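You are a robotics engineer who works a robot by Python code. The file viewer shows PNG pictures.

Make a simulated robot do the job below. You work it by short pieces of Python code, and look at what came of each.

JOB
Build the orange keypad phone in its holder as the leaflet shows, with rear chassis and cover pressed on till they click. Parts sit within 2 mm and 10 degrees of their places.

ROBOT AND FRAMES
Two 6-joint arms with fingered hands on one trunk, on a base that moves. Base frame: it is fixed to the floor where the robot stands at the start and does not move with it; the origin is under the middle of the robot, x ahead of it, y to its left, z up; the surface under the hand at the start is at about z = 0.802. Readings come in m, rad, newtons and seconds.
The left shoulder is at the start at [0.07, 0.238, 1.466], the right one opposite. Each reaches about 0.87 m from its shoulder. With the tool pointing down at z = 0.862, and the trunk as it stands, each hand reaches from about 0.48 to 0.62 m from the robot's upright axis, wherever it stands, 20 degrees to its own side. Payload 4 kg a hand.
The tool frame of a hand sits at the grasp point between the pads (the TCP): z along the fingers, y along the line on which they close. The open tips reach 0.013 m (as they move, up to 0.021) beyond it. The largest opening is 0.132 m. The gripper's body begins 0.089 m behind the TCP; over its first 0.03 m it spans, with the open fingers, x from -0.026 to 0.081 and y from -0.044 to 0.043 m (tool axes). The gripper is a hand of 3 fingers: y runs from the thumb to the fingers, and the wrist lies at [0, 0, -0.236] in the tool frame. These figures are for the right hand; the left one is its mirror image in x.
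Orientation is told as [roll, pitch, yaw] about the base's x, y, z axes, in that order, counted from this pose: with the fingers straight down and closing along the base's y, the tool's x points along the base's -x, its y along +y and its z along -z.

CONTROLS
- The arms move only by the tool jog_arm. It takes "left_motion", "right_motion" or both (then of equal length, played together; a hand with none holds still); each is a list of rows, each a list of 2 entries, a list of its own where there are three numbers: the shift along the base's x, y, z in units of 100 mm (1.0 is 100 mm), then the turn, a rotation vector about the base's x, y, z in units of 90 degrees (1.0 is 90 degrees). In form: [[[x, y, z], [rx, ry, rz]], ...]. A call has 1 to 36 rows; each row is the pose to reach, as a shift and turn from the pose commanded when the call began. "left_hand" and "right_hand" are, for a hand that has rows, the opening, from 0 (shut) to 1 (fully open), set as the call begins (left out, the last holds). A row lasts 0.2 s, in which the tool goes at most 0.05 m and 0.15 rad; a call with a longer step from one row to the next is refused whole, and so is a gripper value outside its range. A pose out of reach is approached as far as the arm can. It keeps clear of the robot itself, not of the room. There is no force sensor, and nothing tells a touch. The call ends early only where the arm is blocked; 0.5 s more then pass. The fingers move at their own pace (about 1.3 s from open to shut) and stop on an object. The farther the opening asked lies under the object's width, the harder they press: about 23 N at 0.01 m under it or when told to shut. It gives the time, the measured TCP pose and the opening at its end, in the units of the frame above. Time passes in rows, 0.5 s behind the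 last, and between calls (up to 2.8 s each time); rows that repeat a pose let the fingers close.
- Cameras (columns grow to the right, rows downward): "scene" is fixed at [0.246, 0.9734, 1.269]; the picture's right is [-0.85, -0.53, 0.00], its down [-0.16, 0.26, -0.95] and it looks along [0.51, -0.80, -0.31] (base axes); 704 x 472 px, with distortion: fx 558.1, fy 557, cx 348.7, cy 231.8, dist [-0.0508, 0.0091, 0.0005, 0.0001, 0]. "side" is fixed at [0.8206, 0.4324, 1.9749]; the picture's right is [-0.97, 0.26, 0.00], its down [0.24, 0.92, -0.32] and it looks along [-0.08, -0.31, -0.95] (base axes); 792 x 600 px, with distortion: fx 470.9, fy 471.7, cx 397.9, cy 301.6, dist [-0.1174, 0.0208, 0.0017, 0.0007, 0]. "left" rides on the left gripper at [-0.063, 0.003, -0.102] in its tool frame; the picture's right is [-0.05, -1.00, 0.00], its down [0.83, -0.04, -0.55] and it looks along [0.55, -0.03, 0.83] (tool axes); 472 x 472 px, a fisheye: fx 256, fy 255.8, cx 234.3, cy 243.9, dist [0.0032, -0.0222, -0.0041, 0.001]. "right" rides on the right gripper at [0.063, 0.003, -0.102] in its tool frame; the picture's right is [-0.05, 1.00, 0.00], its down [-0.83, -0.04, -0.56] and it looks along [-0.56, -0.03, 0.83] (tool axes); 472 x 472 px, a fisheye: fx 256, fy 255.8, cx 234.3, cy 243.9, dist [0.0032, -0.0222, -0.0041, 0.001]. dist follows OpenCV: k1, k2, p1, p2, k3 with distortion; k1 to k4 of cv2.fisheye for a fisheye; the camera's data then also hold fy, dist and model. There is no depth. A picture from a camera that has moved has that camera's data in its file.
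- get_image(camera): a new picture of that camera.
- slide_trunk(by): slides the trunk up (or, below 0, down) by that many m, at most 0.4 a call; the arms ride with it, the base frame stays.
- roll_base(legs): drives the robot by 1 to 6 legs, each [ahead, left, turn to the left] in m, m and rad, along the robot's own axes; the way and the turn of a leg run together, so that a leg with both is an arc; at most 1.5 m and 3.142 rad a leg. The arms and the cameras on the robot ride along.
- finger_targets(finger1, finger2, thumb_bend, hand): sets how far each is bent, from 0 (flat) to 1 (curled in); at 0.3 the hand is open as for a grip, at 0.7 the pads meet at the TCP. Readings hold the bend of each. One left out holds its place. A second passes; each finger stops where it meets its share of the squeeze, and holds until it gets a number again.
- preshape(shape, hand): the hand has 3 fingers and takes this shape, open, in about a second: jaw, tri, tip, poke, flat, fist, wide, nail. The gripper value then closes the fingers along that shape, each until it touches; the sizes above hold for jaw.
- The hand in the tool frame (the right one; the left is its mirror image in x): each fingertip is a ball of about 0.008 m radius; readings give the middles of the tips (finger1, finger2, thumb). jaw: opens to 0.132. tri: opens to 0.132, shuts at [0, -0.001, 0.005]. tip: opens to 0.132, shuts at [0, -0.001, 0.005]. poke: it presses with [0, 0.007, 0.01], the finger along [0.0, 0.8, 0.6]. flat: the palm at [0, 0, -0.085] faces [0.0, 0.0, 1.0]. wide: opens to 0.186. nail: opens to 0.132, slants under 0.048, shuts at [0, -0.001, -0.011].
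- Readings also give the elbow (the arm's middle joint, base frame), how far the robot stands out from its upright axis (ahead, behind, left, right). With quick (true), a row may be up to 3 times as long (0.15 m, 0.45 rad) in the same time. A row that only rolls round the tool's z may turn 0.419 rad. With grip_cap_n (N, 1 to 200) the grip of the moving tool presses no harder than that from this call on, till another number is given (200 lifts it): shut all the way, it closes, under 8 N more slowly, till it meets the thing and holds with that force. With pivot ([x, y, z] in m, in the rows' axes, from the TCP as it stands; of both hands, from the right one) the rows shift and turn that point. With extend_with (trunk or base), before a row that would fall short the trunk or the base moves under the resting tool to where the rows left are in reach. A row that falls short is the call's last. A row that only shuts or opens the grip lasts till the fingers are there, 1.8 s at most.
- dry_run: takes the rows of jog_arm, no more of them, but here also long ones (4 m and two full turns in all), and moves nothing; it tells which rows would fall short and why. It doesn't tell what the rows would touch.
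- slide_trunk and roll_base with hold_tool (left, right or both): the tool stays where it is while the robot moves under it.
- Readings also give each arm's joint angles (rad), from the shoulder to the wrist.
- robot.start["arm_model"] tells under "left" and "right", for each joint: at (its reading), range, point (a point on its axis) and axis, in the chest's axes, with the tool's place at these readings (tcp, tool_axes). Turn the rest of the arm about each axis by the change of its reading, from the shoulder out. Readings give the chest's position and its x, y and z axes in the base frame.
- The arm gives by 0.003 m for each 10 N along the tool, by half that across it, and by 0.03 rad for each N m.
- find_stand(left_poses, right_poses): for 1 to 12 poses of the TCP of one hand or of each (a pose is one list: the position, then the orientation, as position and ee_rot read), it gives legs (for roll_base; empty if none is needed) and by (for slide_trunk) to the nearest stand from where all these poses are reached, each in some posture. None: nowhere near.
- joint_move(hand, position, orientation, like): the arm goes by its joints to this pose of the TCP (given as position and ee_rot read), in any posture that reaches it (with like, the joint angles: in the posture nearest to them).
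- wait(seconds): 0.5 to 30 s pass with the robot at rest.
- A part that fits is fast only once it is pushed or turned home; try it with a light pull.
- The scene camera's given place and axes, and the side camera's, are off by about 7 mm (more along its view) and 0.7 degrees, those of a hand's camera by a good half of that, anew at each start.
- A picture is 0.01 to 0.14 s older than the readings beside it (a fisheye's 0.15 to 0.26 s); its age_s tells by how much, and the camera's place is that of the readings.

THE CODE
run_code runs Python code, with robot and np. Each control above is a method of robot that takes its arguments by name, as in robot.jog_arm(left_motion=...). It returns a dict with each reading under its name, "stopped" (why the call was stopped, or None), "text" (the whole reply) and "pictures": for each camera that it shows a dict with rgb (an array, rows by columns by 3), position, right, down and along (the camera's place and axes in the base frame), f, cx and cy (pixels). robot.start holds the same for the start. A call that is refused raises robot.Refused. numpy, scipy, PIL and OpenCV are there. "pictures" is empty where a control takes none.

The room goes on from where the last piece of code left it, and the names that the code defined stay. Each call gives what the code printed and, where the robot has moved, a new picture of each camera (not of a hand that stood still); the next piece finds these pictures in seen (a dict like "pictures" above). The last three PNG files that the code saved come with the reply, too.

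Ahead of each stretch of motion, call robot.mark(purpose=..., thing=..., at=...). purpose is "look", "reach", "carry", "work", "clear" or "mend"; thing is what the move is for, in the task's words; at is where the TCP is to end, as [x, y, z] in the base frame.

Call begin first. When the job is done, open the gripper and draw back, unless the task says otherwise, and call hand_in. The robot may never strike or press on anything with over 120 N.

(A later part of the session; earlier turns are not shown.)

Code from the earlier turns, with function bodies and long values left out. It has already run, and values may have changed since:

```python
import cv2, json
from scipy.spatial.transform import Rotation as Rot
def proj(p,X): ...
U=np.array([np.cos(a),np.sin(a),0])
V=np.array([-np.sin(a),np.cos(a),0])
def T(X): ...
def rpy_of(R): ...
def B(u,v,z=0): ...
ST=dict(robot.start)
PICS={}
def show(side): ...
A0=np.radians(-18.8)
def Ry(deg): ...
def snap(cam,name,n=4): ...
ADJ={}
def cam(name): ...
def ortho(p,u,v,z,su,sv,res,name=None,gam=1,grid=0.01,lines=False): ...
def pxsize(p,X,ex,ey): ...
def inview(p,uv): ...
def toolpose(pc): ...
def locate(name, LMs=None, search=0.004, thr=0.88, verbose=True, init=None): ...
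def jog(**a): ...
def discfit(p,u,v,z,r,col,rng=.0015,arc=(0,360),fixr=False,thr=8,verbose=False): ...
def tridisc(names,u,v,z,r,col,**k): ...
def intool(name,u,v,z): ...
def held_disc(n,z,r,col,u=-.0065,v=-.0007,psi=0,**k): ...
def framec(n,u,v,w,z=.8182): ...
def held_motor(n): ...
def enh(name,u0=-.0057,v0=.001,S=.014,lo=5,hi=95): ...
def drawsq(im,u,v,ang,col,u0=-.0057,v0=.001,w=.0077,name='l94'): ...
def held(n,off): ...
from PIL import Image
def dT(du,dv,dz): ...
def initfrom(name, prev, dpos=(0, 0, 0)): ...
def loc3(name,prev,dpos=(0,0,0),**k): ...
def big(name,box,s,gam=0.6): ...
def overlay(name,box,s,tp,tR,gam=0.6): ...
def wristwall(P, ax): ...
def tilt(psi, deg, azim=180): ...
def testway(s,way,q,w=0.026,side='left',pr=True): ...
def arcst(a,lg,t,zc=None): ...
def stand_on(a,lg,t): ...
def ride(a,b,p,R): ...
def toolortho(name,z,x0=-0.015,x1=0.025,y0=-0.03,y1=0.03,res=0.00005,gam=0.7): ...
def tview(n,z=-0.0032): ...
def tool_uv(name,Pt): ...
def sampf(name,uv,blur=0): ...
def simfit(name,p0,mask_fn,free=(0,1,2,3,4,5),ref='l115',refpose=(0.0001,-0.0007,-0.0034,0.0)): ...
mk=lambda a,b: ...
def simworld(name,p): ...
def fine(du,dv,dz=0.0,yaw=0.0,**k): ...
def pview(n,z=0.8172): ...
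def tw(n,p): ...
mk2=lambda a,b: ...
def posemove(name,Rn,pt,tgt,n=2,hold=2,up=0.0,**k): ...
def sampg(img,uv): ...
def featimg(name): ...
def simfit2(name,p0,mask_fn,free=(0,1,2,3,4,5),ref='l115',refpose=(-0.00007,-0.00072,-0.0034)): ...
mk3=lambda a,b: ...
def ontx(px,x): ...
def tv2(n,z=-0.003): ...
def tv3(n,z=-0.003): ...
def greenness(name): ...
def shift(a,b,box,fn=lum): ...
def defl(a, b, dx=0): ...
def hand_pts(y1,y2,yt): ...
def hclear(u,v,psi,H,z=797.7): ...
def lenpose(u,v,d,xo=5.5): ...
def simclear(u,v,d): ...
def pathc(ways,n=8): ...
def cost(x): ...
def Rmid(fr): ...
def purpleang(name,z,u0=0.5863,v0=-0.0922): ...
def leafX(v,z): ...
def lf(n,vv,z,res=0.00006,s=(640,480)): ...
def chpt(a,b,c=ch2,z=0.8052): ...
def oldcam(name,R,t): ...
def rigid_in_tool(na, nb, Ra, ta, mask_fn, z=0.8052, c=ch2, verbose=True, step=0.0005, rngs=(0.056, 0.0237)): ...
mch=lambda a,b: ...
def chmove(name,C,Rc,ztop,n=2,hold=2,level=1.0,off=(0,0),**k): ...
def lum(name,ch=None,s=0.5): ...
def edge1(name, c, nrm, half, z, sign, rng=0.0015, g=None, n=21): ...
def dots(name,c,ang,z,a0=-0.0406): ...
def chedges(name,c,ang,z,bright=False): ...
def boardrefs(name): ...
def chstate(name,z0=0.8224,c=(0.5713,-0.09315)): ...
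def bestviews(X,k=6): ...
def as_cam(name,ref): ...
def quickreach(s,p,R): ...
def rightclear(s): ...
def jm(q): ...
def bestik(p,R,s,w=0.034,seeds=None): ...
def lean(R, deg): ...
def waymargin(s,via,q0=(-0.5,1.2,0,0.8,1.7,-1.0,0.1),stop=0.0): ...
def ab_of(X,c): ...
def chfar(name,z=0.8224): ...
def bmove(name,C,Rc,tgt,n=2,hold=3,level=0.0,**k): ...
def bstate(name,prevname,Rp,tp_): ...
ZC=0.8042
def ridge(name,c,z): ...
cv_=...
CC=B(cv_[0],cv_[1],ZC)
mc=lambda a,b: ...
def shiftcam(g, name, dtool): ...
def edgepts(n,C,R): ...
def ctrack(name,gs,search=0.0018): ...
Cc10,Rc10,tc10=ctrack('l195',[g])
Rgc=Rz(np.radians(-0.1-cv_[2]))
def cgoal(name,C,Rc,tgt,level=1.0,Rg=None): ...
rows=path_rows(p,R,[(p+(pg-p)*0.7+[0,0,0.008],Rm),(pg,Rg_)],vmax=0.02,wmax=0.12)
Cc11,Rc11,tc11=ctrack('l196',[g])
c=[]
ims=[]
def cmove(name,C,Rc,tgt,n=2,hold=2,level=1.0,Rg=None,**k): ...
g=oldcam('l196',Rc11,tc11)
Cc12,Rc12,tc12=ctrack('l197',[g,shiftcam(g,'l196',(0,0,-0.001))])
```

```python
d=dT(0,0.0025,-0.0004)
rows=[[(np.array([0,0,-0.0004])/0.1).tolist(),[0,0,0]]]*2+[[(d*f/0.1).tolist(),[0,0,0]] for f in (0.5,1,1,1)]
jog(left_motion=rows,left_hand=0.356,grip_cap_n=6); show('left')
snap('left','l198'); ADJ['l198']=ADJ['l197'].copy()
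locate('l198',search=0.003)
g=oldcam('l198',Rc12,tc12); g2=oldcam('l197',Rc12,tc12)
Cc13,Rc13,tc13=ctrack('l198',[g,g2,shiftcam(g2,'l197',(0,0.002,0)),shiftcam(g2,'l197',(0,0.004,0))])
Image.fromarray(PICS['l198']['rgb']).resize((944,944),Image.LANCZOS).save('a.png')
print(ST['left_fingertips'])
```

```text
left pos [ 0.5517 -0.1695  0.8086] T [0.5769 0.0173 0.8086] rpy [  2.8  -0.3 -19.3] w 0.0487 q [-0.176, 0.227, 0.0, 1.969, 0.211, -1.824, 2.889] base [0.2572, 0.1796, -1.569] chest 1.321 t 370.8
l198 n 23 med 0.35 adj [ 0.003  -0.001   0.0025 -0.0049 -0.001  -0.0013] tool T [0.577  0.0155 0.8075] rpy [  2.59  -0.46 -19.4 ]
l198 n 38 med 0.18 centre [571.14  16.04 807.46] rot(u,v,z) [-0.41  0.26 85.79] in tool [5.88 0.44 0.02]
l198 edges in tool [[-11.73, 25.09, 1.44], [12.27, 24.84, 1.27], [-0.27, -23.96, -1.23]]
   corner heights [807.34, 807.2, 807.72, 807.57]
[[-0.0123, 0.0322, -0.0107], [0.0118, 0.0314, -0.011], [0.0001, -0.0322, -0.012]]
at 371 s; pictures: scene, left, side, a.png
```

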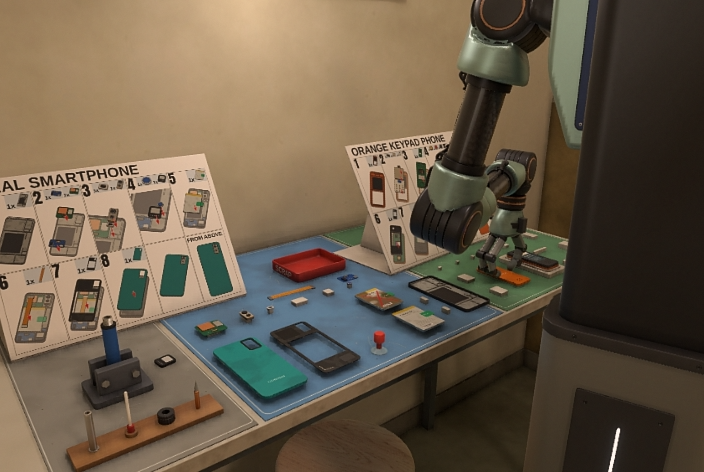

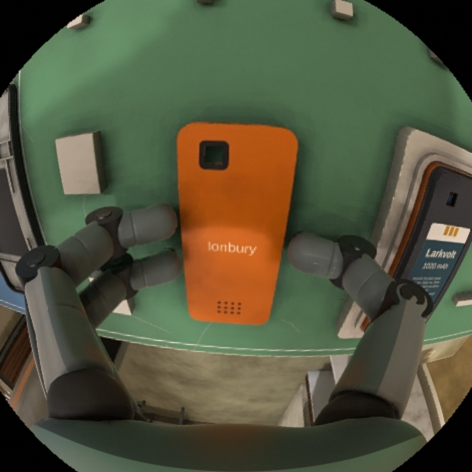

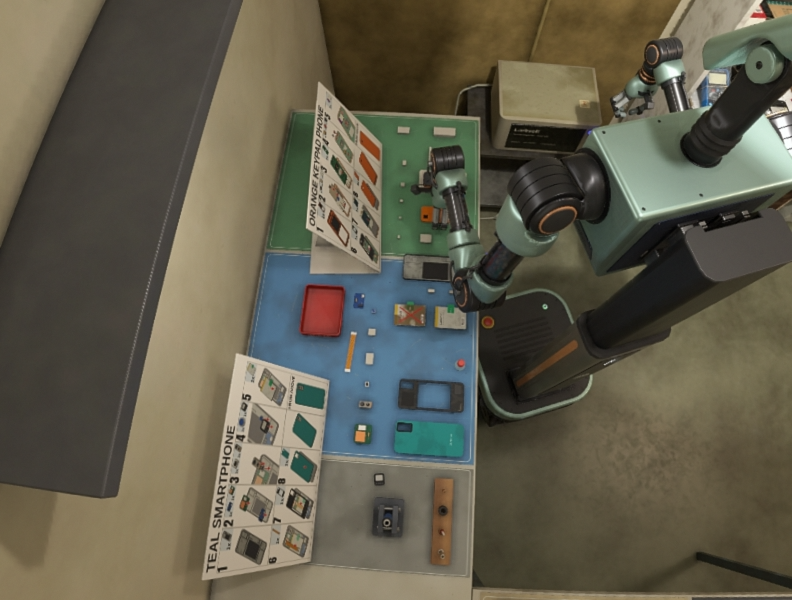

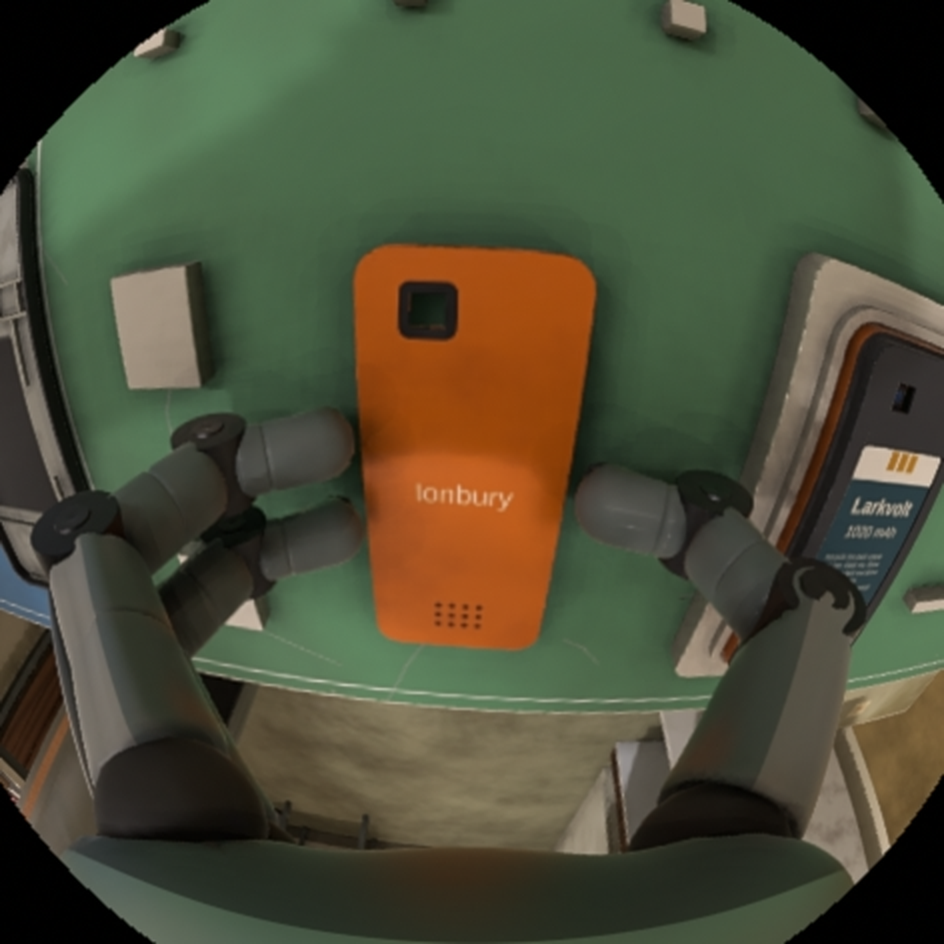

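```python
for n in PICS:
    if PICS[n]['cam']!='left' or n not in ADJ: continue
    try: k=int(n[1:])
    except: continue
    if not(62<=k<=76 or 148<=k<=185): continue
    st=PICS[n]['st']; tp,tR=toolpose(cam(n))
    print(n,st.get('left_shape'),'w',st['left_width'],'T',(T(tp)*1e3).round(1),'rp',np.degrees(rpy_of(tR))[:2].round(1),'psi',round(np.degrees(rpy_of(tR)[2]-A0),1),'tips',(np.array(st['left_fingertips'])*1e3).round(1).tolist())
```

```text
l62 nail w 0.0319 T [544.6 -92.4 819.6] rp [0.1 0.1] psi 0.3 tips [[-11.7, 24.4, -10.9], [11.4, 24.2, -11.2], [-0.5, -25.7, -11.7]]
l63 nail w 0.0319 T [543.9 -91.9 816.3] rp [0.1 0.1] psi 0.3 tips [[-11.7, 24.4, -10.9], [11.4, 24.2, -11.2], [-0.5, -25.7, -11.7]]
l64 nail w 0.0321 T [545.  -92.4 815.3] rp [0. 0.] psi 0.3 tips [[-11.7, 24.4, -10.9], [11.4, 24.2, -11.2], [-0.5, -25.7, -11.7]]
l65 nail w 0.0373 T [545. -92. 815.] rp [ 0.1 -0. ] psi 0.2 tips [[-11.6, 26.1, -11.6], [12.7, 25.9, -11.1], [0.4, -28.3, -12.1]]
l66 nail w 0.0432 T [570.3   7.8 816.2] rp [ 0. -0.] psi 0.3 tips [[-12.2, 29.8, -11.4], [12.0, 31.1, -10.4], [-0.1, -31.8, -11.6]]
l67 nail w 0.0432 T [572.7   6.7 804.4] rp [ 0. -0.] psi -0.2 tips [[-12.2, 29.8, -11.4], [12.0, 31.1, -10.4], [-0.1, -31.8, -11.6]]
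l68 nail w 0.0356 T [572.7   6.8 805. ] rp [0.3 0.1] psi -0.2 tips [[-12.2, 24.9, -11.0], [12.3, 24.6, -11.6], [-0.8, -27.6, -12.4]]
l69 nail w 0.035 T [572.8   7.1 822.1] rp [ 0.1 -0.1] psi -0.1 tips [[-12.2, 24.9, -11.0], [12.3, 24.6, -11.6], [-0.8, -27.6, -12.4]]
l70 nail w 0.0352 T [572.4 -92.2 821.7] rp [-0.1 -0.4] psi 0.3 tips [[-12.2, 24.9, -11.0], [12.3, 24.6, -11.6], [-0.8, -27.6, -12.4]]
l71 nail w 0.0352 T [573.  -92.4 815. ] rp [-0.1 -0.4] psi 0.3 tips [[-12.2, 24.9, -11.0], [12.3, 24.6, -11.6], [-0.8, -27.6, -12.4]]
l72 nail w 0.042 T [572.7 -93.1 815.3] rp [ 0.  -0.3] psi 0.3 tips [[-11.8, 29.1, -11.3], [11.6, 29.5, -11.2], [0.0, -29.8, -11.8]]
l73 nail w 0.0333 T [572.9 -91.1 814.1] rp [-0.  -0.3] psi 0.3 tips [[-11.6, 26.5, -10.3], [11.8, 22.6, -12.3], [0.1, -22.5, -12.6]]
l74 nail w 0.0401 T [572.7 -92.8 832.6] rp [-0.2 -0.4] psi 0.3 tips [[-12.3, 28.4, -10.9], [12.3, 28.8, -11.1], [-0.1, -28.8, -11.4]]
l75 nail w 0.0168 T [694.1 -80.7 822.1] rp [-0.1  0.5] psi 0.3 tips [[-11.6, 16.6, -10.9], [11.8, 16.1, -11.7], [0.3, -17.9, -12.3]]
l76 nail w 0.0168 T [692.9 -77.  806.1] rp [0.1 0.1] psi -0.2 tips [[-11.6, 16.6, -10.9], [11.8, 16.1, -11.7], [0.3, -17.9, -12.3]]
l148 jaw w 0.1261 T [616.  420.2 852.7] rp [0.1 0.1] psi 186.5 tips [[-11.9, 72.1, 5.3], [12.0, 72.2, 5.2], [-1.0, -73.6, 4.8]]
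l149 jaw w 0.0607 T [615.5 420.2 825.6] rp [0.2 0.2] psi 187.2 tips [[-11.6, 36.8, 4.6], [12.5, 37.2, 6.1], [0.1, -41.2, 3.9]]
l150 jaw w 0.0444 T [618.6 415.1 813.7] rp [-0.  -0.2] psi 186.6 tips [[-11.3, 29.3, 4.8], [11.8, 30.0, 4.2], [-0.4, -28.3, 2.4]]
l151 jaw w 0.0359 T [618.8 418.8 823.6] rp [-0.  -1.4] psi 186.7 tips [[-11.5, 26.2, 5.9], [12.3, 25.5, 4.4], [-0.2, -27.0, 3.9]]
l152 nail w 0.0446 T [615.7 417.4 810.3] rp [-0.3 -0.3] psi 186.6 tips [[-12.4, 30.0, -11.0], [12.1, 30.2, -11.4], [-0.5, -32.2, -12.2]]
l153 nail w 0.0446 T [616.6 419.3 802.9] rp [ 0.1 -0.1] psi 186.1 tips [[-12.4, 30.0, -11.0], [12.1, 30.2, -11.4], [-0.5, -32.2, -12.2]]
l154 nail w 0.0417 T [616.9 417.8 796.8] rp [ 0.3 -0.1] psi 186.0 tips [[-12.0, 29.5, -12.1], [12.0, 29.5, -11.3], [-0.7, -27.3, -13.3]]
l155 nail w 0.0393 T [616.6 418.7 804.5] rp [ 0.1 -0.3] psi 185.9 tips [[-12.2, 27.5, -10.6], [12.2, 28.1, -11.1], [-0.4, -27.6, -11.6]]
l156 nail w 0.0384 T [617.1 418.8 808.1] rp [ 0.1 -0.1] psi 186.0 tips [[-12.2, 27.5, -10.6], [12.2, 28.1, -11.1], [-0.6, -26.4, -11.6]]
l157 nail w 0.0443 T [616.1 419.  800.7] rp [ 0.3 -0.2] psi 186.0 tips [[-11.8, 31.3, -10.8], [12.0, 31.3, -10.2], [-0.2, -32.6, -12.2]]
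l158 nail w 0.0409 T [616.7 418.9 800. ] rp [ 0.2 -0.1] psi 186.0 tips [[-11.7, 29.2, -10.5], [11.6, 28.5, -11.7], [0.2, -27.4, -12.2]]
l159 nail w 0.0393 T [615.9 419.2 806.6] rp [ 0.1 -0.2] psi 186.0 tips [[-11.8, 28.3, -10.5], [11.7, 27.3, -10.2], [0.2, -27.4, -12.2]]
l160 nail w 0.0392 T [615.6 418.9 808.7] rp [ 0.1 -0.1] psi 186.0 tips [[-11.8, 28.3, -10.5], [11.7, 27.3, -10.2], [0.2, -27.4, -12.2]]
l161 nail w 0.039 T [574.9 -95.9 823.2] rp [2.2 0.3] psi 179.0 tips [[-11.8, 28.3, -10.5], [11.7, 27.3, -10.2], [0.2, -27.4, -12.2]]
l162 nail w 0.039 T [571.7 -91.7 822.7] rp [1.8 0.2] psi 179.6 tips [[-11.8, 28.3, -10.5], [11.7, 27.3, -10.2], [0.2, -27.4, -12.2]]
l163 nail w 0.039 T [572.4 -92.1 821.8] rp [1.8 0.2] psi 179.7 tips [[-11.8, 28.3, -10.5], [11.7, 27.3, -10.2], [0.2, -27.4, -12.2]]
l164 nail w 0.0391 T [572.5 -92.9 820. ] rp [1.8 0.3] psi 179.6 tips [[-11.8, 28.3, -10.5], [12.6, 26.2, -11.1], [0.2, -27.4, -12.2]]
l165 nail w 0.0393 T [572.1 -93.1 818.7] rp [1.8 0.2] psi 179.6 tips [[-11.9, 27.1, -11.1], [12.6, 26.2, -11.1], [0.2, -27.4, -12.2]]
l166 nail w 0.0393 T [572.2 -93.4 818.4] rp [1.8 0.2] psi 179.6 tips [[-11.9, 27.1, -11.1], [12.6, 26.2, -11.1], [0.2, -27.4, -12.2]]
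l167 nail w 0.0399 T [572.3 -93.3 818. ] rp [1.8 0.3] psi 179.7 tips [[-11.9, 27.1, -11.1], [12.1, 27.3, -11.4], [0.2, -27.4, -12.2]]
l168 nail w 0.0405 T [572.3 -93.5 817.3] rp [2.  0.5] psi 179.6 tips [[-12.2, 28.5, -12.1], [12.1, 27.3, -11.4], [0.4, -27.9, -13.3]]
l169 nail w 0.0391 T [572.9 -93.  821.3] rp [ 1.8 -0. ] psi 179.7 tips [[-12.2, 27.9, -10.8], [11.4, 27.6, -11.2], [0.1, -28.2, -12.7]]
l170 nail w 0.0441 T [574.6 -93.4 816.9] rp [1.9 0.2] psi 179.6 tips [[-11.8, 29.4, -11.0], [12.0, 31.5, -10.5], [-0.4, -32.2, -11.7]]
l171 nail w 0.0442 T [649.9 268.5 870.3] rp [0.1 0.3] psi -128.6 tips [[-11.7, 30.7, -10.9], [12.0, 31.5, -10.5], [-0.4, -32.2, -11.7]]
l172 nail w 0.0356 T [968.9 439.1 826.3] rp [0.  3.2] psi -101.7 tips [[-12.1, 25.5, -11.5], [11.8, 26.2, -9.7], [0.0, -26.2, -12.4]]
l173 nail w 0.0356 T [974.  446.1 799.4] rp [0.1 2.3] psi -102.2 tips [[-12.1, 25.5, -11.5], [11.8, 26.2, -9.7], [0.0, -26.2, -12.4]]
l174 nail w 0.0288 T [974.  446.1 799.4] rp [0.1 2.3] psi -102.2 tips [[-12.3, 21.4, -10.9], [11.9, 22.1, -11.7], [-0.1, -23.5, -12.0]]
l175 nail w 0.0274 T [974.  445.1 806.4] rp [0.1 2.3] psi -102.2 tips [[-12.7, 20.9, -10.9], [11.6, 20.7, -10.8], [0.7, -23.1, -12.3]]
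l176 nail w 0.0265 T [636.4 300.5 823.5] rp [-0.4 -0.1] psi -39.5 tips [[-12.7, 20.9, -10.9], [11.6, 20.7, -10.8], [0.7, -23.1, -12.3]]
l177 nail w 0.0265 T [603.6 117.  822.8] rp [-0.3 -0.1] psi -63.0 tips [[-12.7, 20.9, -10.9], [11.6, 20.7, -10.8], [0.7, -23.1, -12.3]]
l178 nail w 0.0265 T [578.  -95.  827.6] rp [1.3 0.5] psi -0.4 tips [[-12.7, 20.9, -10.9], [11.6, 20.7, -10.8], [0.7, -23.1, -12.3]]
l179 nail w 0.0263 T [576.9 -91.7 824.7] rp [1.3 0.4] psi -0.5 tips [[-12.7, 20.9, -10.9], [11.6, 20.7, -10.8], [0.7, -23.1, -12.3]]
l180 nail w 0.0263 T [577.2 -92.7 824.7] rp [1.3 0.4] psi -0.5 tips [[-12.7, 20.9, -10.9], [11.6, 20.7, -10.8], [0.7, -23.1, -12.3]]
l181 nail w 0.0261 T [576.9 -91.8 824. ] rp [1.3 0.5] psi -0.5 tips [[-12.1, 20.4, -12.0], [12.4, 20.2, -10.2], [0.7, -23.1, -12.3]]
l182 nail w 0.0224 T [577.8 -92.4 822.6] rp [1.3 0.3] psi -0.6 tips [[-12.0, 17.3, -11.9], [11.5, 17.3, -11.7], [0.0, -22.0, -12.3]]
l183 nail w 0.0394 T [578.1 -91.1 822.4] rp [1.3 0.5] psi -0.5 tips [[-12.2, 27.0, -11.2], [11.9, 28.3, -11.3], [-0.6, -28.6, -11.7]]
l184 nail w 0.0396 T [610.1 422.7 848.4] rp [ 0.1 -0.1] psi -24.2 tips [[-11.5, 27.6, -10.6], [11.9, 28.3, -11.3], [-0.6, -28.6, -11.7]]
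l185 nail w 0.0481 T [764.3 746.8 825.3] rp [-0.  -0.2] psi -84.6 tips [[-12.3, 30.7, -10.9], [11.7, 31.1, -10.9], [-0.8, -32.8, -12.0]]
at 371 s; pictures: none, as the robot has not moved
```

```python
for z in (0.8075,0.809):
    print(z,ridge('l198',(0.5715,0.016,0.0),z))
o1=ortho(cam('l198'),0.572,0.016,0.809,0.13,0.08,0.00013,None,grid=0.01)
Image.fromarray(o1).save('a.png')
for n in ['l186','l187','l188','l189','l190','l191','l192','l193']:
    if n in PICS:
        st=PICS[n]['st']; tp,tR=toolpose(cam(n)); print(n,st['time'],'w',st['left_width'],(T(tp)*1e3).round(1),(np.array(st['left_fingertips'])*1e3).round(1).tolist())
print(cv_,ZC,T(CC))
```

```text
0.8075 {'f': 56.6, 'b': -57.6, 'L1': 24.52, 'R1': -24.5, 'L2': 24.53, 'R2': -24.43}
0.809 {'f': 56.75, 'b': -55.78, 'L1': 24.11, 'R1': -24.19, 'L2': 24.12, 'R2': -24.12}
l186 347.3 w 0.0481 [763.6 777.3 806.5] [[-12.3, 30.7, -10.9], [11.7, 31.1, -10.9], [-0.8, -32.8, -12.0]]
l187 348.6 w 0.0481 [763.2 777.4 800.3] [[-12.3, 30.7, -10.9], [11.7, 31.1, -10.9], [-0.8, -32.8, -12.0]]
l188 350.1 w 0.0422 [763.6 777.6 798.9] [[-12.3, 29.4, -11.0], [12.5, 28.6, -11.8], [0.3, -31.2, -12.6]]
l189 351.4 w 0.0404 [763.2 776.7 804.6] [[-11.8, 28.2, -11.4], [11.3, 27.8, -11.3], [-0.6, -30.2, -12.5]]
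l190 355.1 w 0.038 [600.2 400.6 824.5] [[-11.2, 26.2, -11.6], [12.6, 27.5, -11.2], [0.2, -30.0, -10.6]]
l191 358.4 w 0.0488 [605.7 405.  803.3] [[-12.7, 31.9, -11.2], [12.2, 32.8, -11.0], [-0.4, -33.0, -12.2]]
l192 359.4 w 0.0477 [605.4 403.9 808. ] [[-12.3, 31.7, -10.8], [12.5, 31.0, -10.5], [-0.4, -33.0, -12.2]]
l193 361.8 w 0.0399 [605.  405.3 801.8] [[-11.5, 26.6, -11.8], [12.4, 29.0, -9.8], [0.4, -28.6, -12.4]]
(np.float64(0.7612014351450932), np.float64(0.7830930342855962), np.float64(-85.77126167752984), 0.1145, 0.04892499999999999) 0.8042 [0.7612 0.7831 0.8042]
at 371 s; pictures: a.png
```

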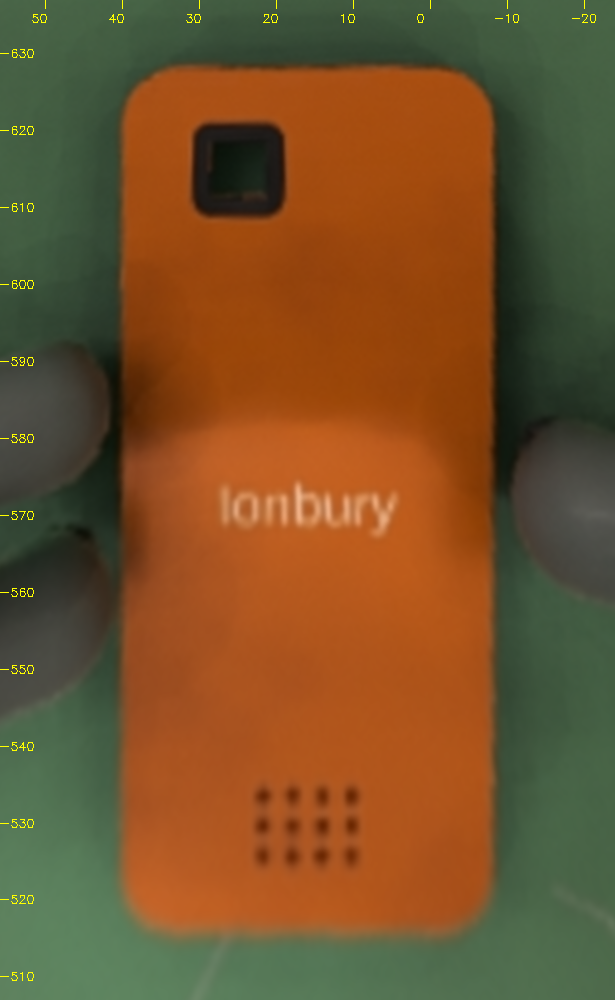

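```python
SC=0.984
def ctrue(name,C):
    c=np.array(cam(name)['position']); return c+(C-c)*SC
def cshow(name,C,R):
    tp,tR=toolpose(cam(name)); Ct=ctrue(name,C); t=np.radians(cv_[2]); A=R@(np.cos(t)*U+np.sin(t)*V); Bv=R@np.cross([0,0,1.],np.cos(t)*U+np.sin(t)*V); pin=(Ct-tp)@tR
    print(name,'TRUE centre',(T(Ct)*1e3).round(2),'yaw %.2f'%np.degrees(np.arctan2(A@V,A@U)),'in tool',(pin*1e3).round(2),'edges',[((Ct+A*(pin[0]-x)+Bv*b-tp)@tR*1e3).round(2).tolist() for x,b in((-0.012,0.02415),(0.012,0.02415),(0,-0.02415))])
    print('   corners (+u+v,-u+v,+u-v,-u-v)',[round(float((Ct+A*a+Bv*b)[2])*1e3,2) for a,b in((.056,.024),(-.056,.024),(.056,-.024),(-.056,-.024))],'tips',(np.array(PICS[name]['st']['left_fingertips'])*1e3).round(1).tolist())
    return Ct
Ct=cshow('l198',Cc13,Rc13)
tp,tR=toolpose(cam('l198')); print(np.degrees(rpy_of(tR)),np.degrees(A0))
Rn=Rot.from_rotvec(U*np.radians(1.0)).as_matrix()@Ry(0.0); print(np.degrees(rpy_of(Rn)), Rn[:,1]@[0,0,1], tR[:,1]@[0,0,1])
```

```text
l198 TRUE centre [572.22  15.99 809.1 ] yaw 0.02 in tool [ 4.79  0.47 -1.61] edges [[-11.73, 24.76, -0.22], [12.26, 24.51, -0.39], [-0.26, -23.6, -2.85]]
   corners (+u+v,-u+v,+u-v,-u-v) [809.0, 808.84, 809.36, 809.21] tips [[-12.3, 32.2, -10.7], [11.8, 31.4, -11.0], [0.1, -32.2, -12.0]]
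[  2.5938  -0.4584 -19.4033] -18.8
[  1.    0.  -18.8] 0.01745240643728351 0.04525346233975121
at 371 s; pictures: none, as the robot has not moved
```

```python
robot.mark(purpose='reach',thing='cover',at=B(0.5732,0.0166,0.7998).tolist())
posemove('l198',Rn,(1.0,-0.5,-5.5),Ct,n=2,hold=2)
snap('left','l199'); ADJ['l199']=ADJ['l198'].copy()
locate('l199',search=0.003)
Cc14,Rc14,tc14=ctrack('l199',[oldcam('l199',Rc13,tc13)])
Ct=cshow('l199',Cc14,Rc14)
Image.fromarray(PICS['l199']['rgb']).resize((944,944),Image.LANCZOS).save('a.png')
```

```text
shift [-3.8   1.04 -3.9 ] turn [-1.59  0.47  0.6 ]
left pos [ 0.5487 -0.1664  0.8047] T [0.5731 0.0193 0.8047] rpy [  1.6   0.1 -18.9] w 0.0484 q [-0.199, 0.229, 0.0, 1.974, 0.223, -1.789, 2.901] base [0.2572, 0.1796, -1.569] chest 1.321 t 371.7
l199 n 20 med 0.34 adj [ 0.0022  0.      0.0022 -0.0049 -0.0011 -0.0026] tool T [0.5731 0.0171 0.8033] rpy [  1.51  -0.1  -18.95]
l199 n 38 med 0.12 centre [571.13  15.9  807.51] rot(u,v,z) [-0.29  0.07 85.74] in tool [ 1.94 -1.1  -4.22]
l199 edges in tool [[-11.95, 23.42, -3.48], [12.05, 23.37, -3.47], [-0.05, -25.58, -4.97]]
   corner heights [807.52, 807.3, 807.72, 807.5]
l199 TRUE centre [572.15  15.91 809.08] yaw -0.03 in tool [ 0.91 -1.04 -5.79] edges [[-11.95, 23.12, -5.06], [12.05, 23.07, -5.05], [-0.05, -25.18, -6.52]]
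   corners (+u+v,-u+v,+u-v,-u-v) [809.11, 808.85, 809.31, 809.05] tips [[-12.3, 32.2, -10.7], [11.8, 31.4, -11.0], [0.1, -32.2, -12.0]]
at 372 s; pictures: scene, left, side, a.png
```

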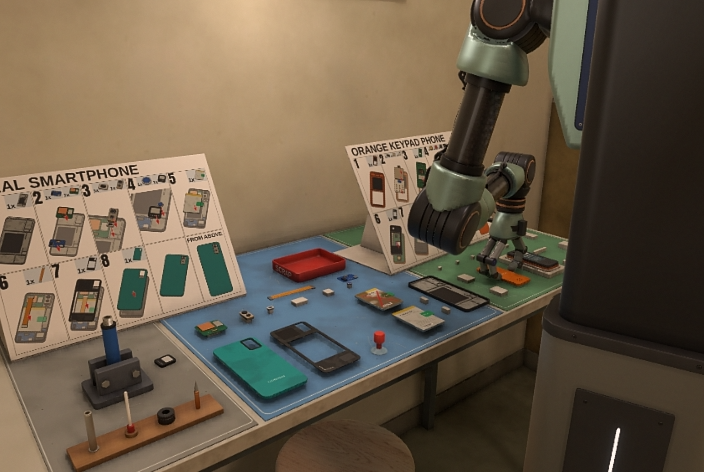

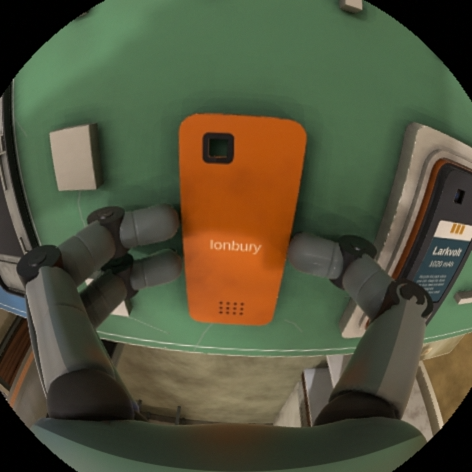

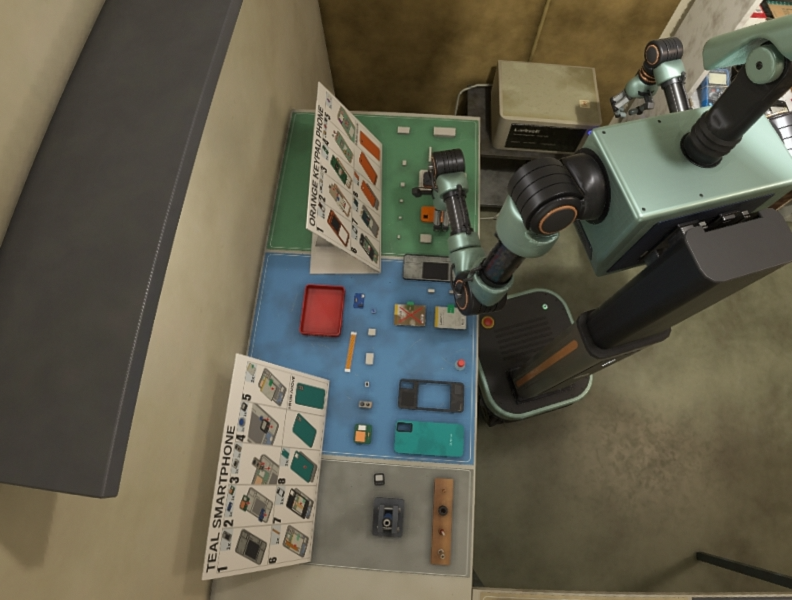

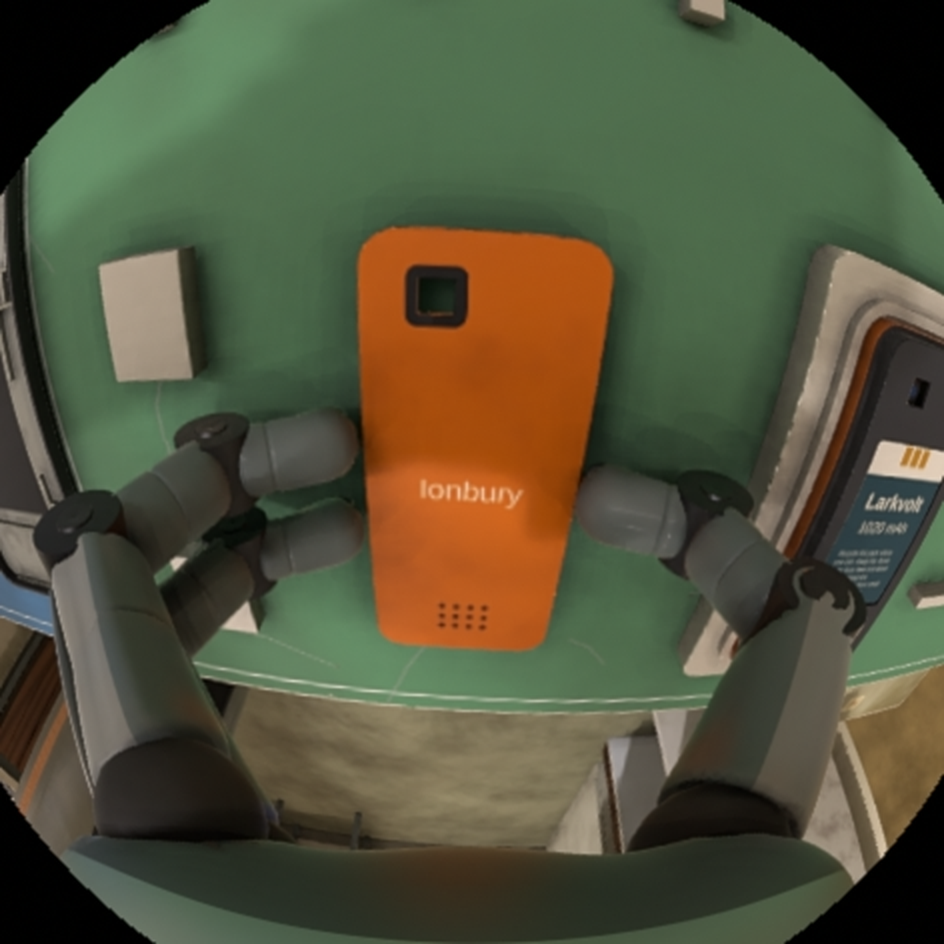

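```python
tp,tR=toolpose(cam('l199'))
posemove('l199',tR,(0.9,-0.45,-9.4),Ct,n=2,hold=2)
snap('left','l200'); ADJ['l200']=ADJ['l199'].copy()
locate('l200',search=0.003)
Cc15,Rc15,tc15=ctrack('l200',[oldcam('l200',Rc14,tc14)])
Ct=cshow('l200',Cc15,Rc15)
Image.fromarray(PICS['l200']['rgb']).resize((944,944),Image.LANCZOS).save('a.png')
```

```text
shift [-0.01 -0.5  -3.63] turn [0. 0. 0.]
left pos [ 0.5497 -0.1682  0.8016] T [0.5746 0.0179 0.8016] rpy [  1.6   0.1 -18.9] w 0.0484 q [-0.197, 0.225, 0.0, 1.965, 0.22, -1.782, 2.897] base [0.2572, 0.1796, -1.569] chest 1.321 t 372.6
l200 n 20 med 0.35 adj [ 0.0021  0.0002  0.0012 -0.0052 -0.0014 -0.0029] tool T [0.5731 0.016  0.8003] rpy [  1.41  -0.07 -18.92]
l200 n 38 med 0.13 centre [571.32  15.69 807.84] rot(u,v,z) [-2.27  1.89 85.64] in tool [ 1.79 -0.17 -7.51]
l200 edges in tool [[-12.0, 24.27, -5.78], [12.0, 24.26, -5.74], [-0.0, -24.61, -9.26]]
   corner heights [806.83, 806.56, 809.12, 808.85]
l200 TRUE centre [572.34  15.69 809.36] yaw -0.11 in tool [ 0.76 -0.13 -9.02] edges [[-12.0, 23.96, -7.32], [12.0, 23.95, -7.28], [-0.0, -24.22, -10.74]]
   corners (+u+v,-u+v,+u-v,-u-v) [808.38, 808.08, 810.63, 810.33] tips [[-12.3, 32.2, -10.7], [11.8, 31.4, -11.0], [0.1, -32.2, -12.0]]
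at 373 s; pictures: scene, side, a.png
```

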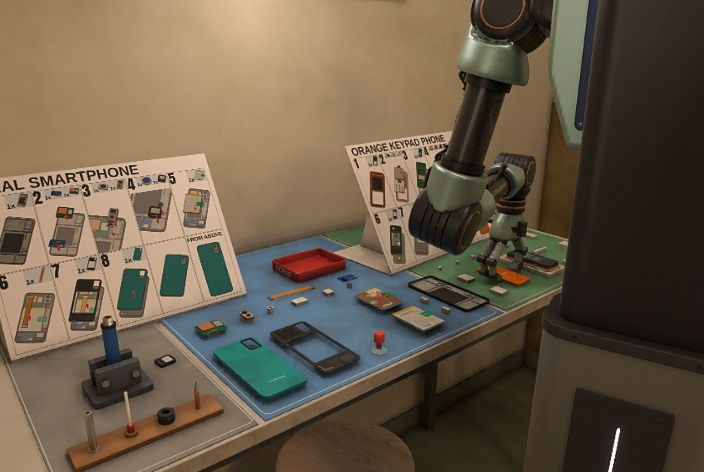

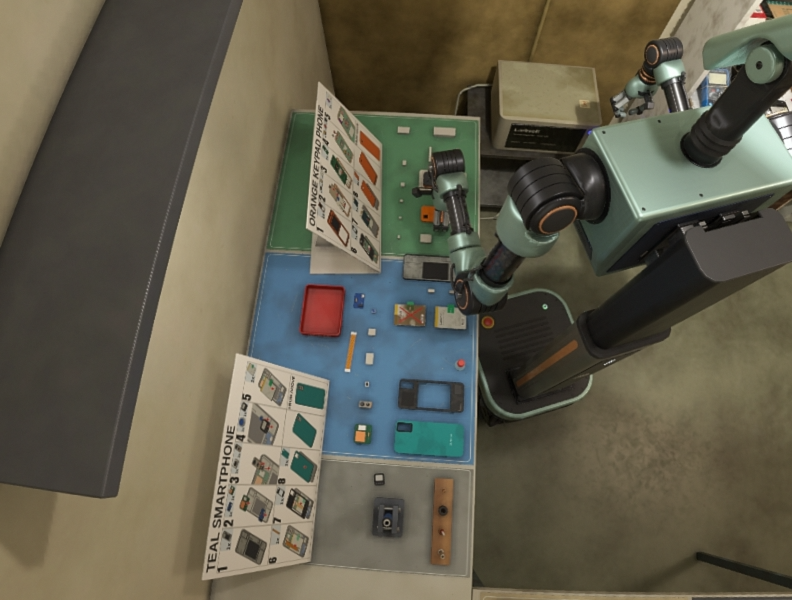

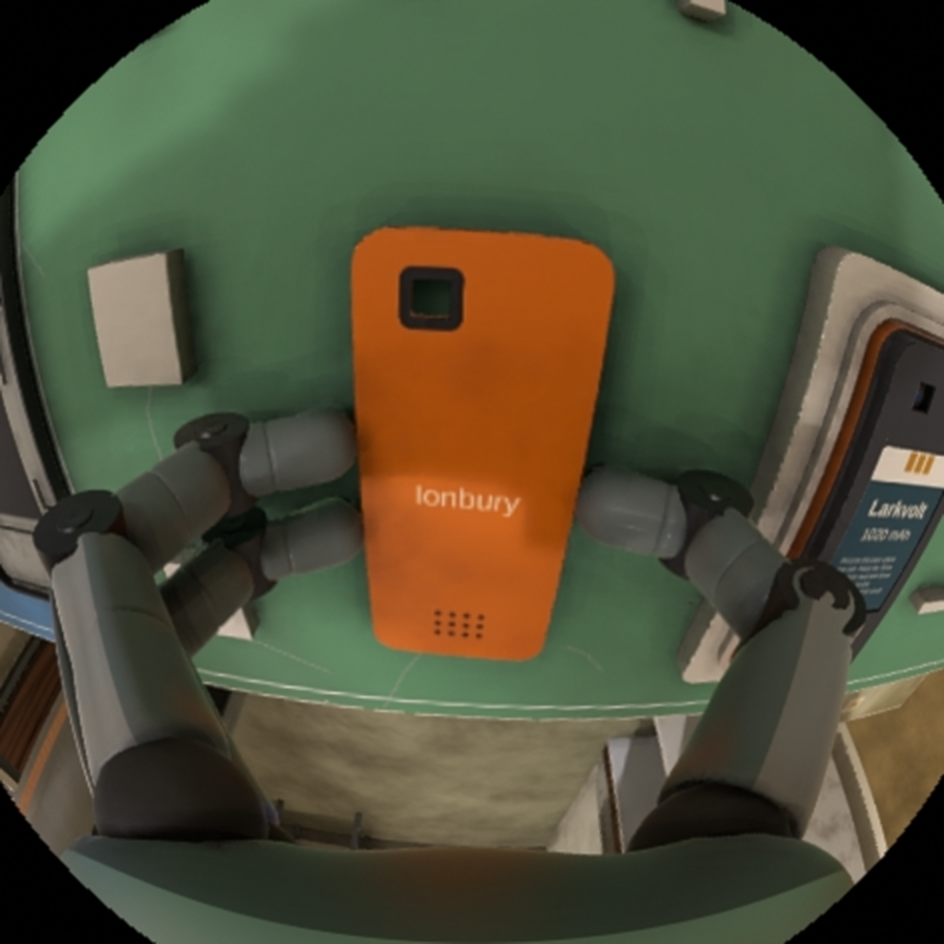

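```python
rows=[]
for dv,dz,ro in ((0.0011,0,0),(0.0011,-0.0003,-0.3),(0.0011,-0.0009,-1.0),(0.0011,-0.0009,-1.0),(0.0011,-0.0009,-1.0)):
    rows.append([(dT(0,dv,dz)/0.1).tolist(),(U*np.radians(ro)/(np.pi/2)).tolist()])
jog(left_motion=rows); show('left')
snap('left','l201'); ADJ['l201']=ADJ['l200'].copy()
locate('l201',search=0.003)
Cc16,Rc16,tc16=ctrack('l201',[oldcam('l201',Rc14,tc14),oldcam('l201',Rc15,tc15)])
Ct=cshow('l201',Cc16,Rc16)
Image.fromarray(PICS['l201']['rgb']).resize((944,944),Image.LANCZOS).save('a.png')
```

```text
left pos [ 0.5488 -0.1677  0.8005] T [0.5736 0.0181 0.8005] rpy [  0.5   0.4 -18.9] w 0.0484 q [-0.213, 0.241, 0.0, 1.97, 0.244, -1.754, 2.908] base [0.2572, 0.1796, -1.569] chest 1.321 t 373.7
l201 n 20 med 0.28 adj [ 0.0026  0.0003  0.0034 -0.0038  0.0003  0.0003] tool T [0.5737 0.0169 0.7987] rpy [  0.44   0.31 -18.93]
l201 n 38 med 0.15 centre [571.53  15.89 807.92] rot(u,v,z) [-1.66  1.42 85.73] in tool [ 2.18 -0.98 -9.18]
l201 edges in tool [[-11.96, 23.52, -8.24], [12.03, 23.48, -8.07], [-0.04, -25.46, -10.23]]
   corner heights [807.14, 807.01, 808.84, 808.7]
l201 TRUE centre [572.57  15.93 809.41] yaw -0.03 in tool [  1.15  -0.93 -10.67] edges [[-11.97, 23.22, -9.73], [12.03, 23.18, -9.57], [-0.03, -25.06, -11.7]]
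   corners (+u+v,-u+v,+u-v,-u-v) [808.65, 808.5, 810.31, 810.16] tips [[-12.3, 32.2, -10.7], [11.8, 31.4, -11.0], [0.1, -32.2, -12.0]]
at 374 s; pictures: scene, side, a.png
```

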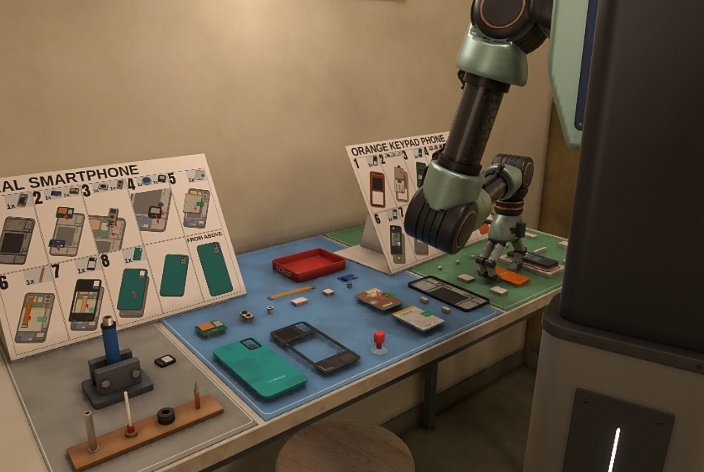

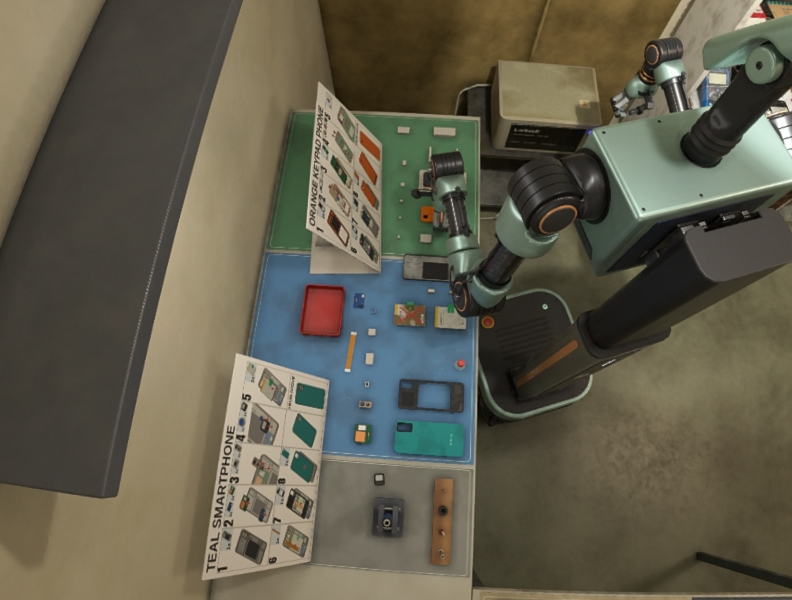

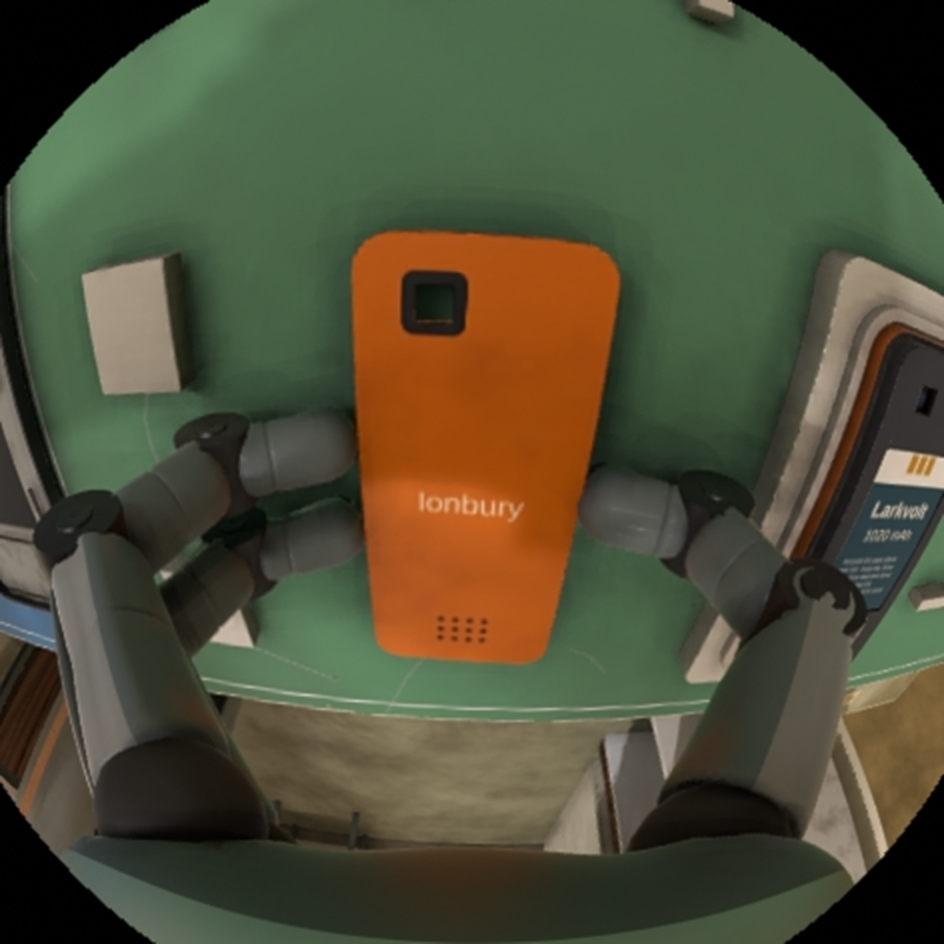

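```python
robot.mark(purpose='carry',thing='cover',at=B(0.5722,-0.0924,0.8135).tolist())
rows=[[[0,0,0],[0,0,0]]]*3
for dv,dz in ((-0.0004,0.002),(-0.0008,0.006),(-0.002,0.012),(-0.004,0.019),(-0.006,0.025)):
    rows.append([(dT(0,dv,dz)/0.1).tolist(),[0,0,0]])
jog(left_motion=rows,left_hand=0.305,grip_cap_n=3); show('left')
snap('left','l202'); ADJ['l202']=ADJ['l201'].copy()
locate('l202',search=0.004)
g=oldcam('l201',Rc16,tc16)
Cc17,Rc17,tc17=ctrack('l202',[g]+[shiftcam(g,'l201',(0,0,z)) for z in (0.002,0.004,0.007)])
Ct=cshow('l202',Cc17,Rc17)
Image.fromarray(PICS['l202']['rgb']).resize((944,944),Image.LANCZOS).save('a.png')
```

```text
left pos [ 0.5475 -0.1719  0.8249] T [0.5737 0.0137 0.8249] rpy [  0.5   0.4 -18.7] w 0.0425 q [-0.185, 0.251, 0.0, 2.026, 0.262, -1.833, 2.927] base [0.2572, 0.1796, -1.569] chest 1.321 t 375.8
l202 n 28 med 0.41 adj [ 0.0021  0.0007  0.0018 -0.0063 -0.0068 -0.0052] tool T [0.5737 0.011  0.824 ] rpy [  0.05   0.12 -18.89]
l202 n 38 med 0.13 centre [571.65   9.88 832.18] rot(u,v,z) [-4.07  0.51 85.87] in tool [ 2.1  -1.11 -8.21]
l202 edges in tool [[-11.92, 23.42, -7.46], [12.06, 23.31, -6.5], [-0.06, -25.56, -9.6]]
   corner heights [832.78, 828.99, 835.37, 831.57]
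l202 TRUE centre [572.69   9.94 833.68] yaw 0.19 in tool [ 1.07 -1.05 -9.71] edges [[-11.93, 23.12, -8.94], [12.05, 23.01, -7.98], [-0.06, -25.16, -11.05]]
   corners (+u+v,-u+v,+u-v,-u-v) [834.54, 830.29, 837.07, 832.82] tips [[-11.9, 29.8, -10.5], [12.3, 30.1, -9.7], [-0.3, -33.1, -11.0]]
at 376 s; pictures: scene, left, side, a.png
```

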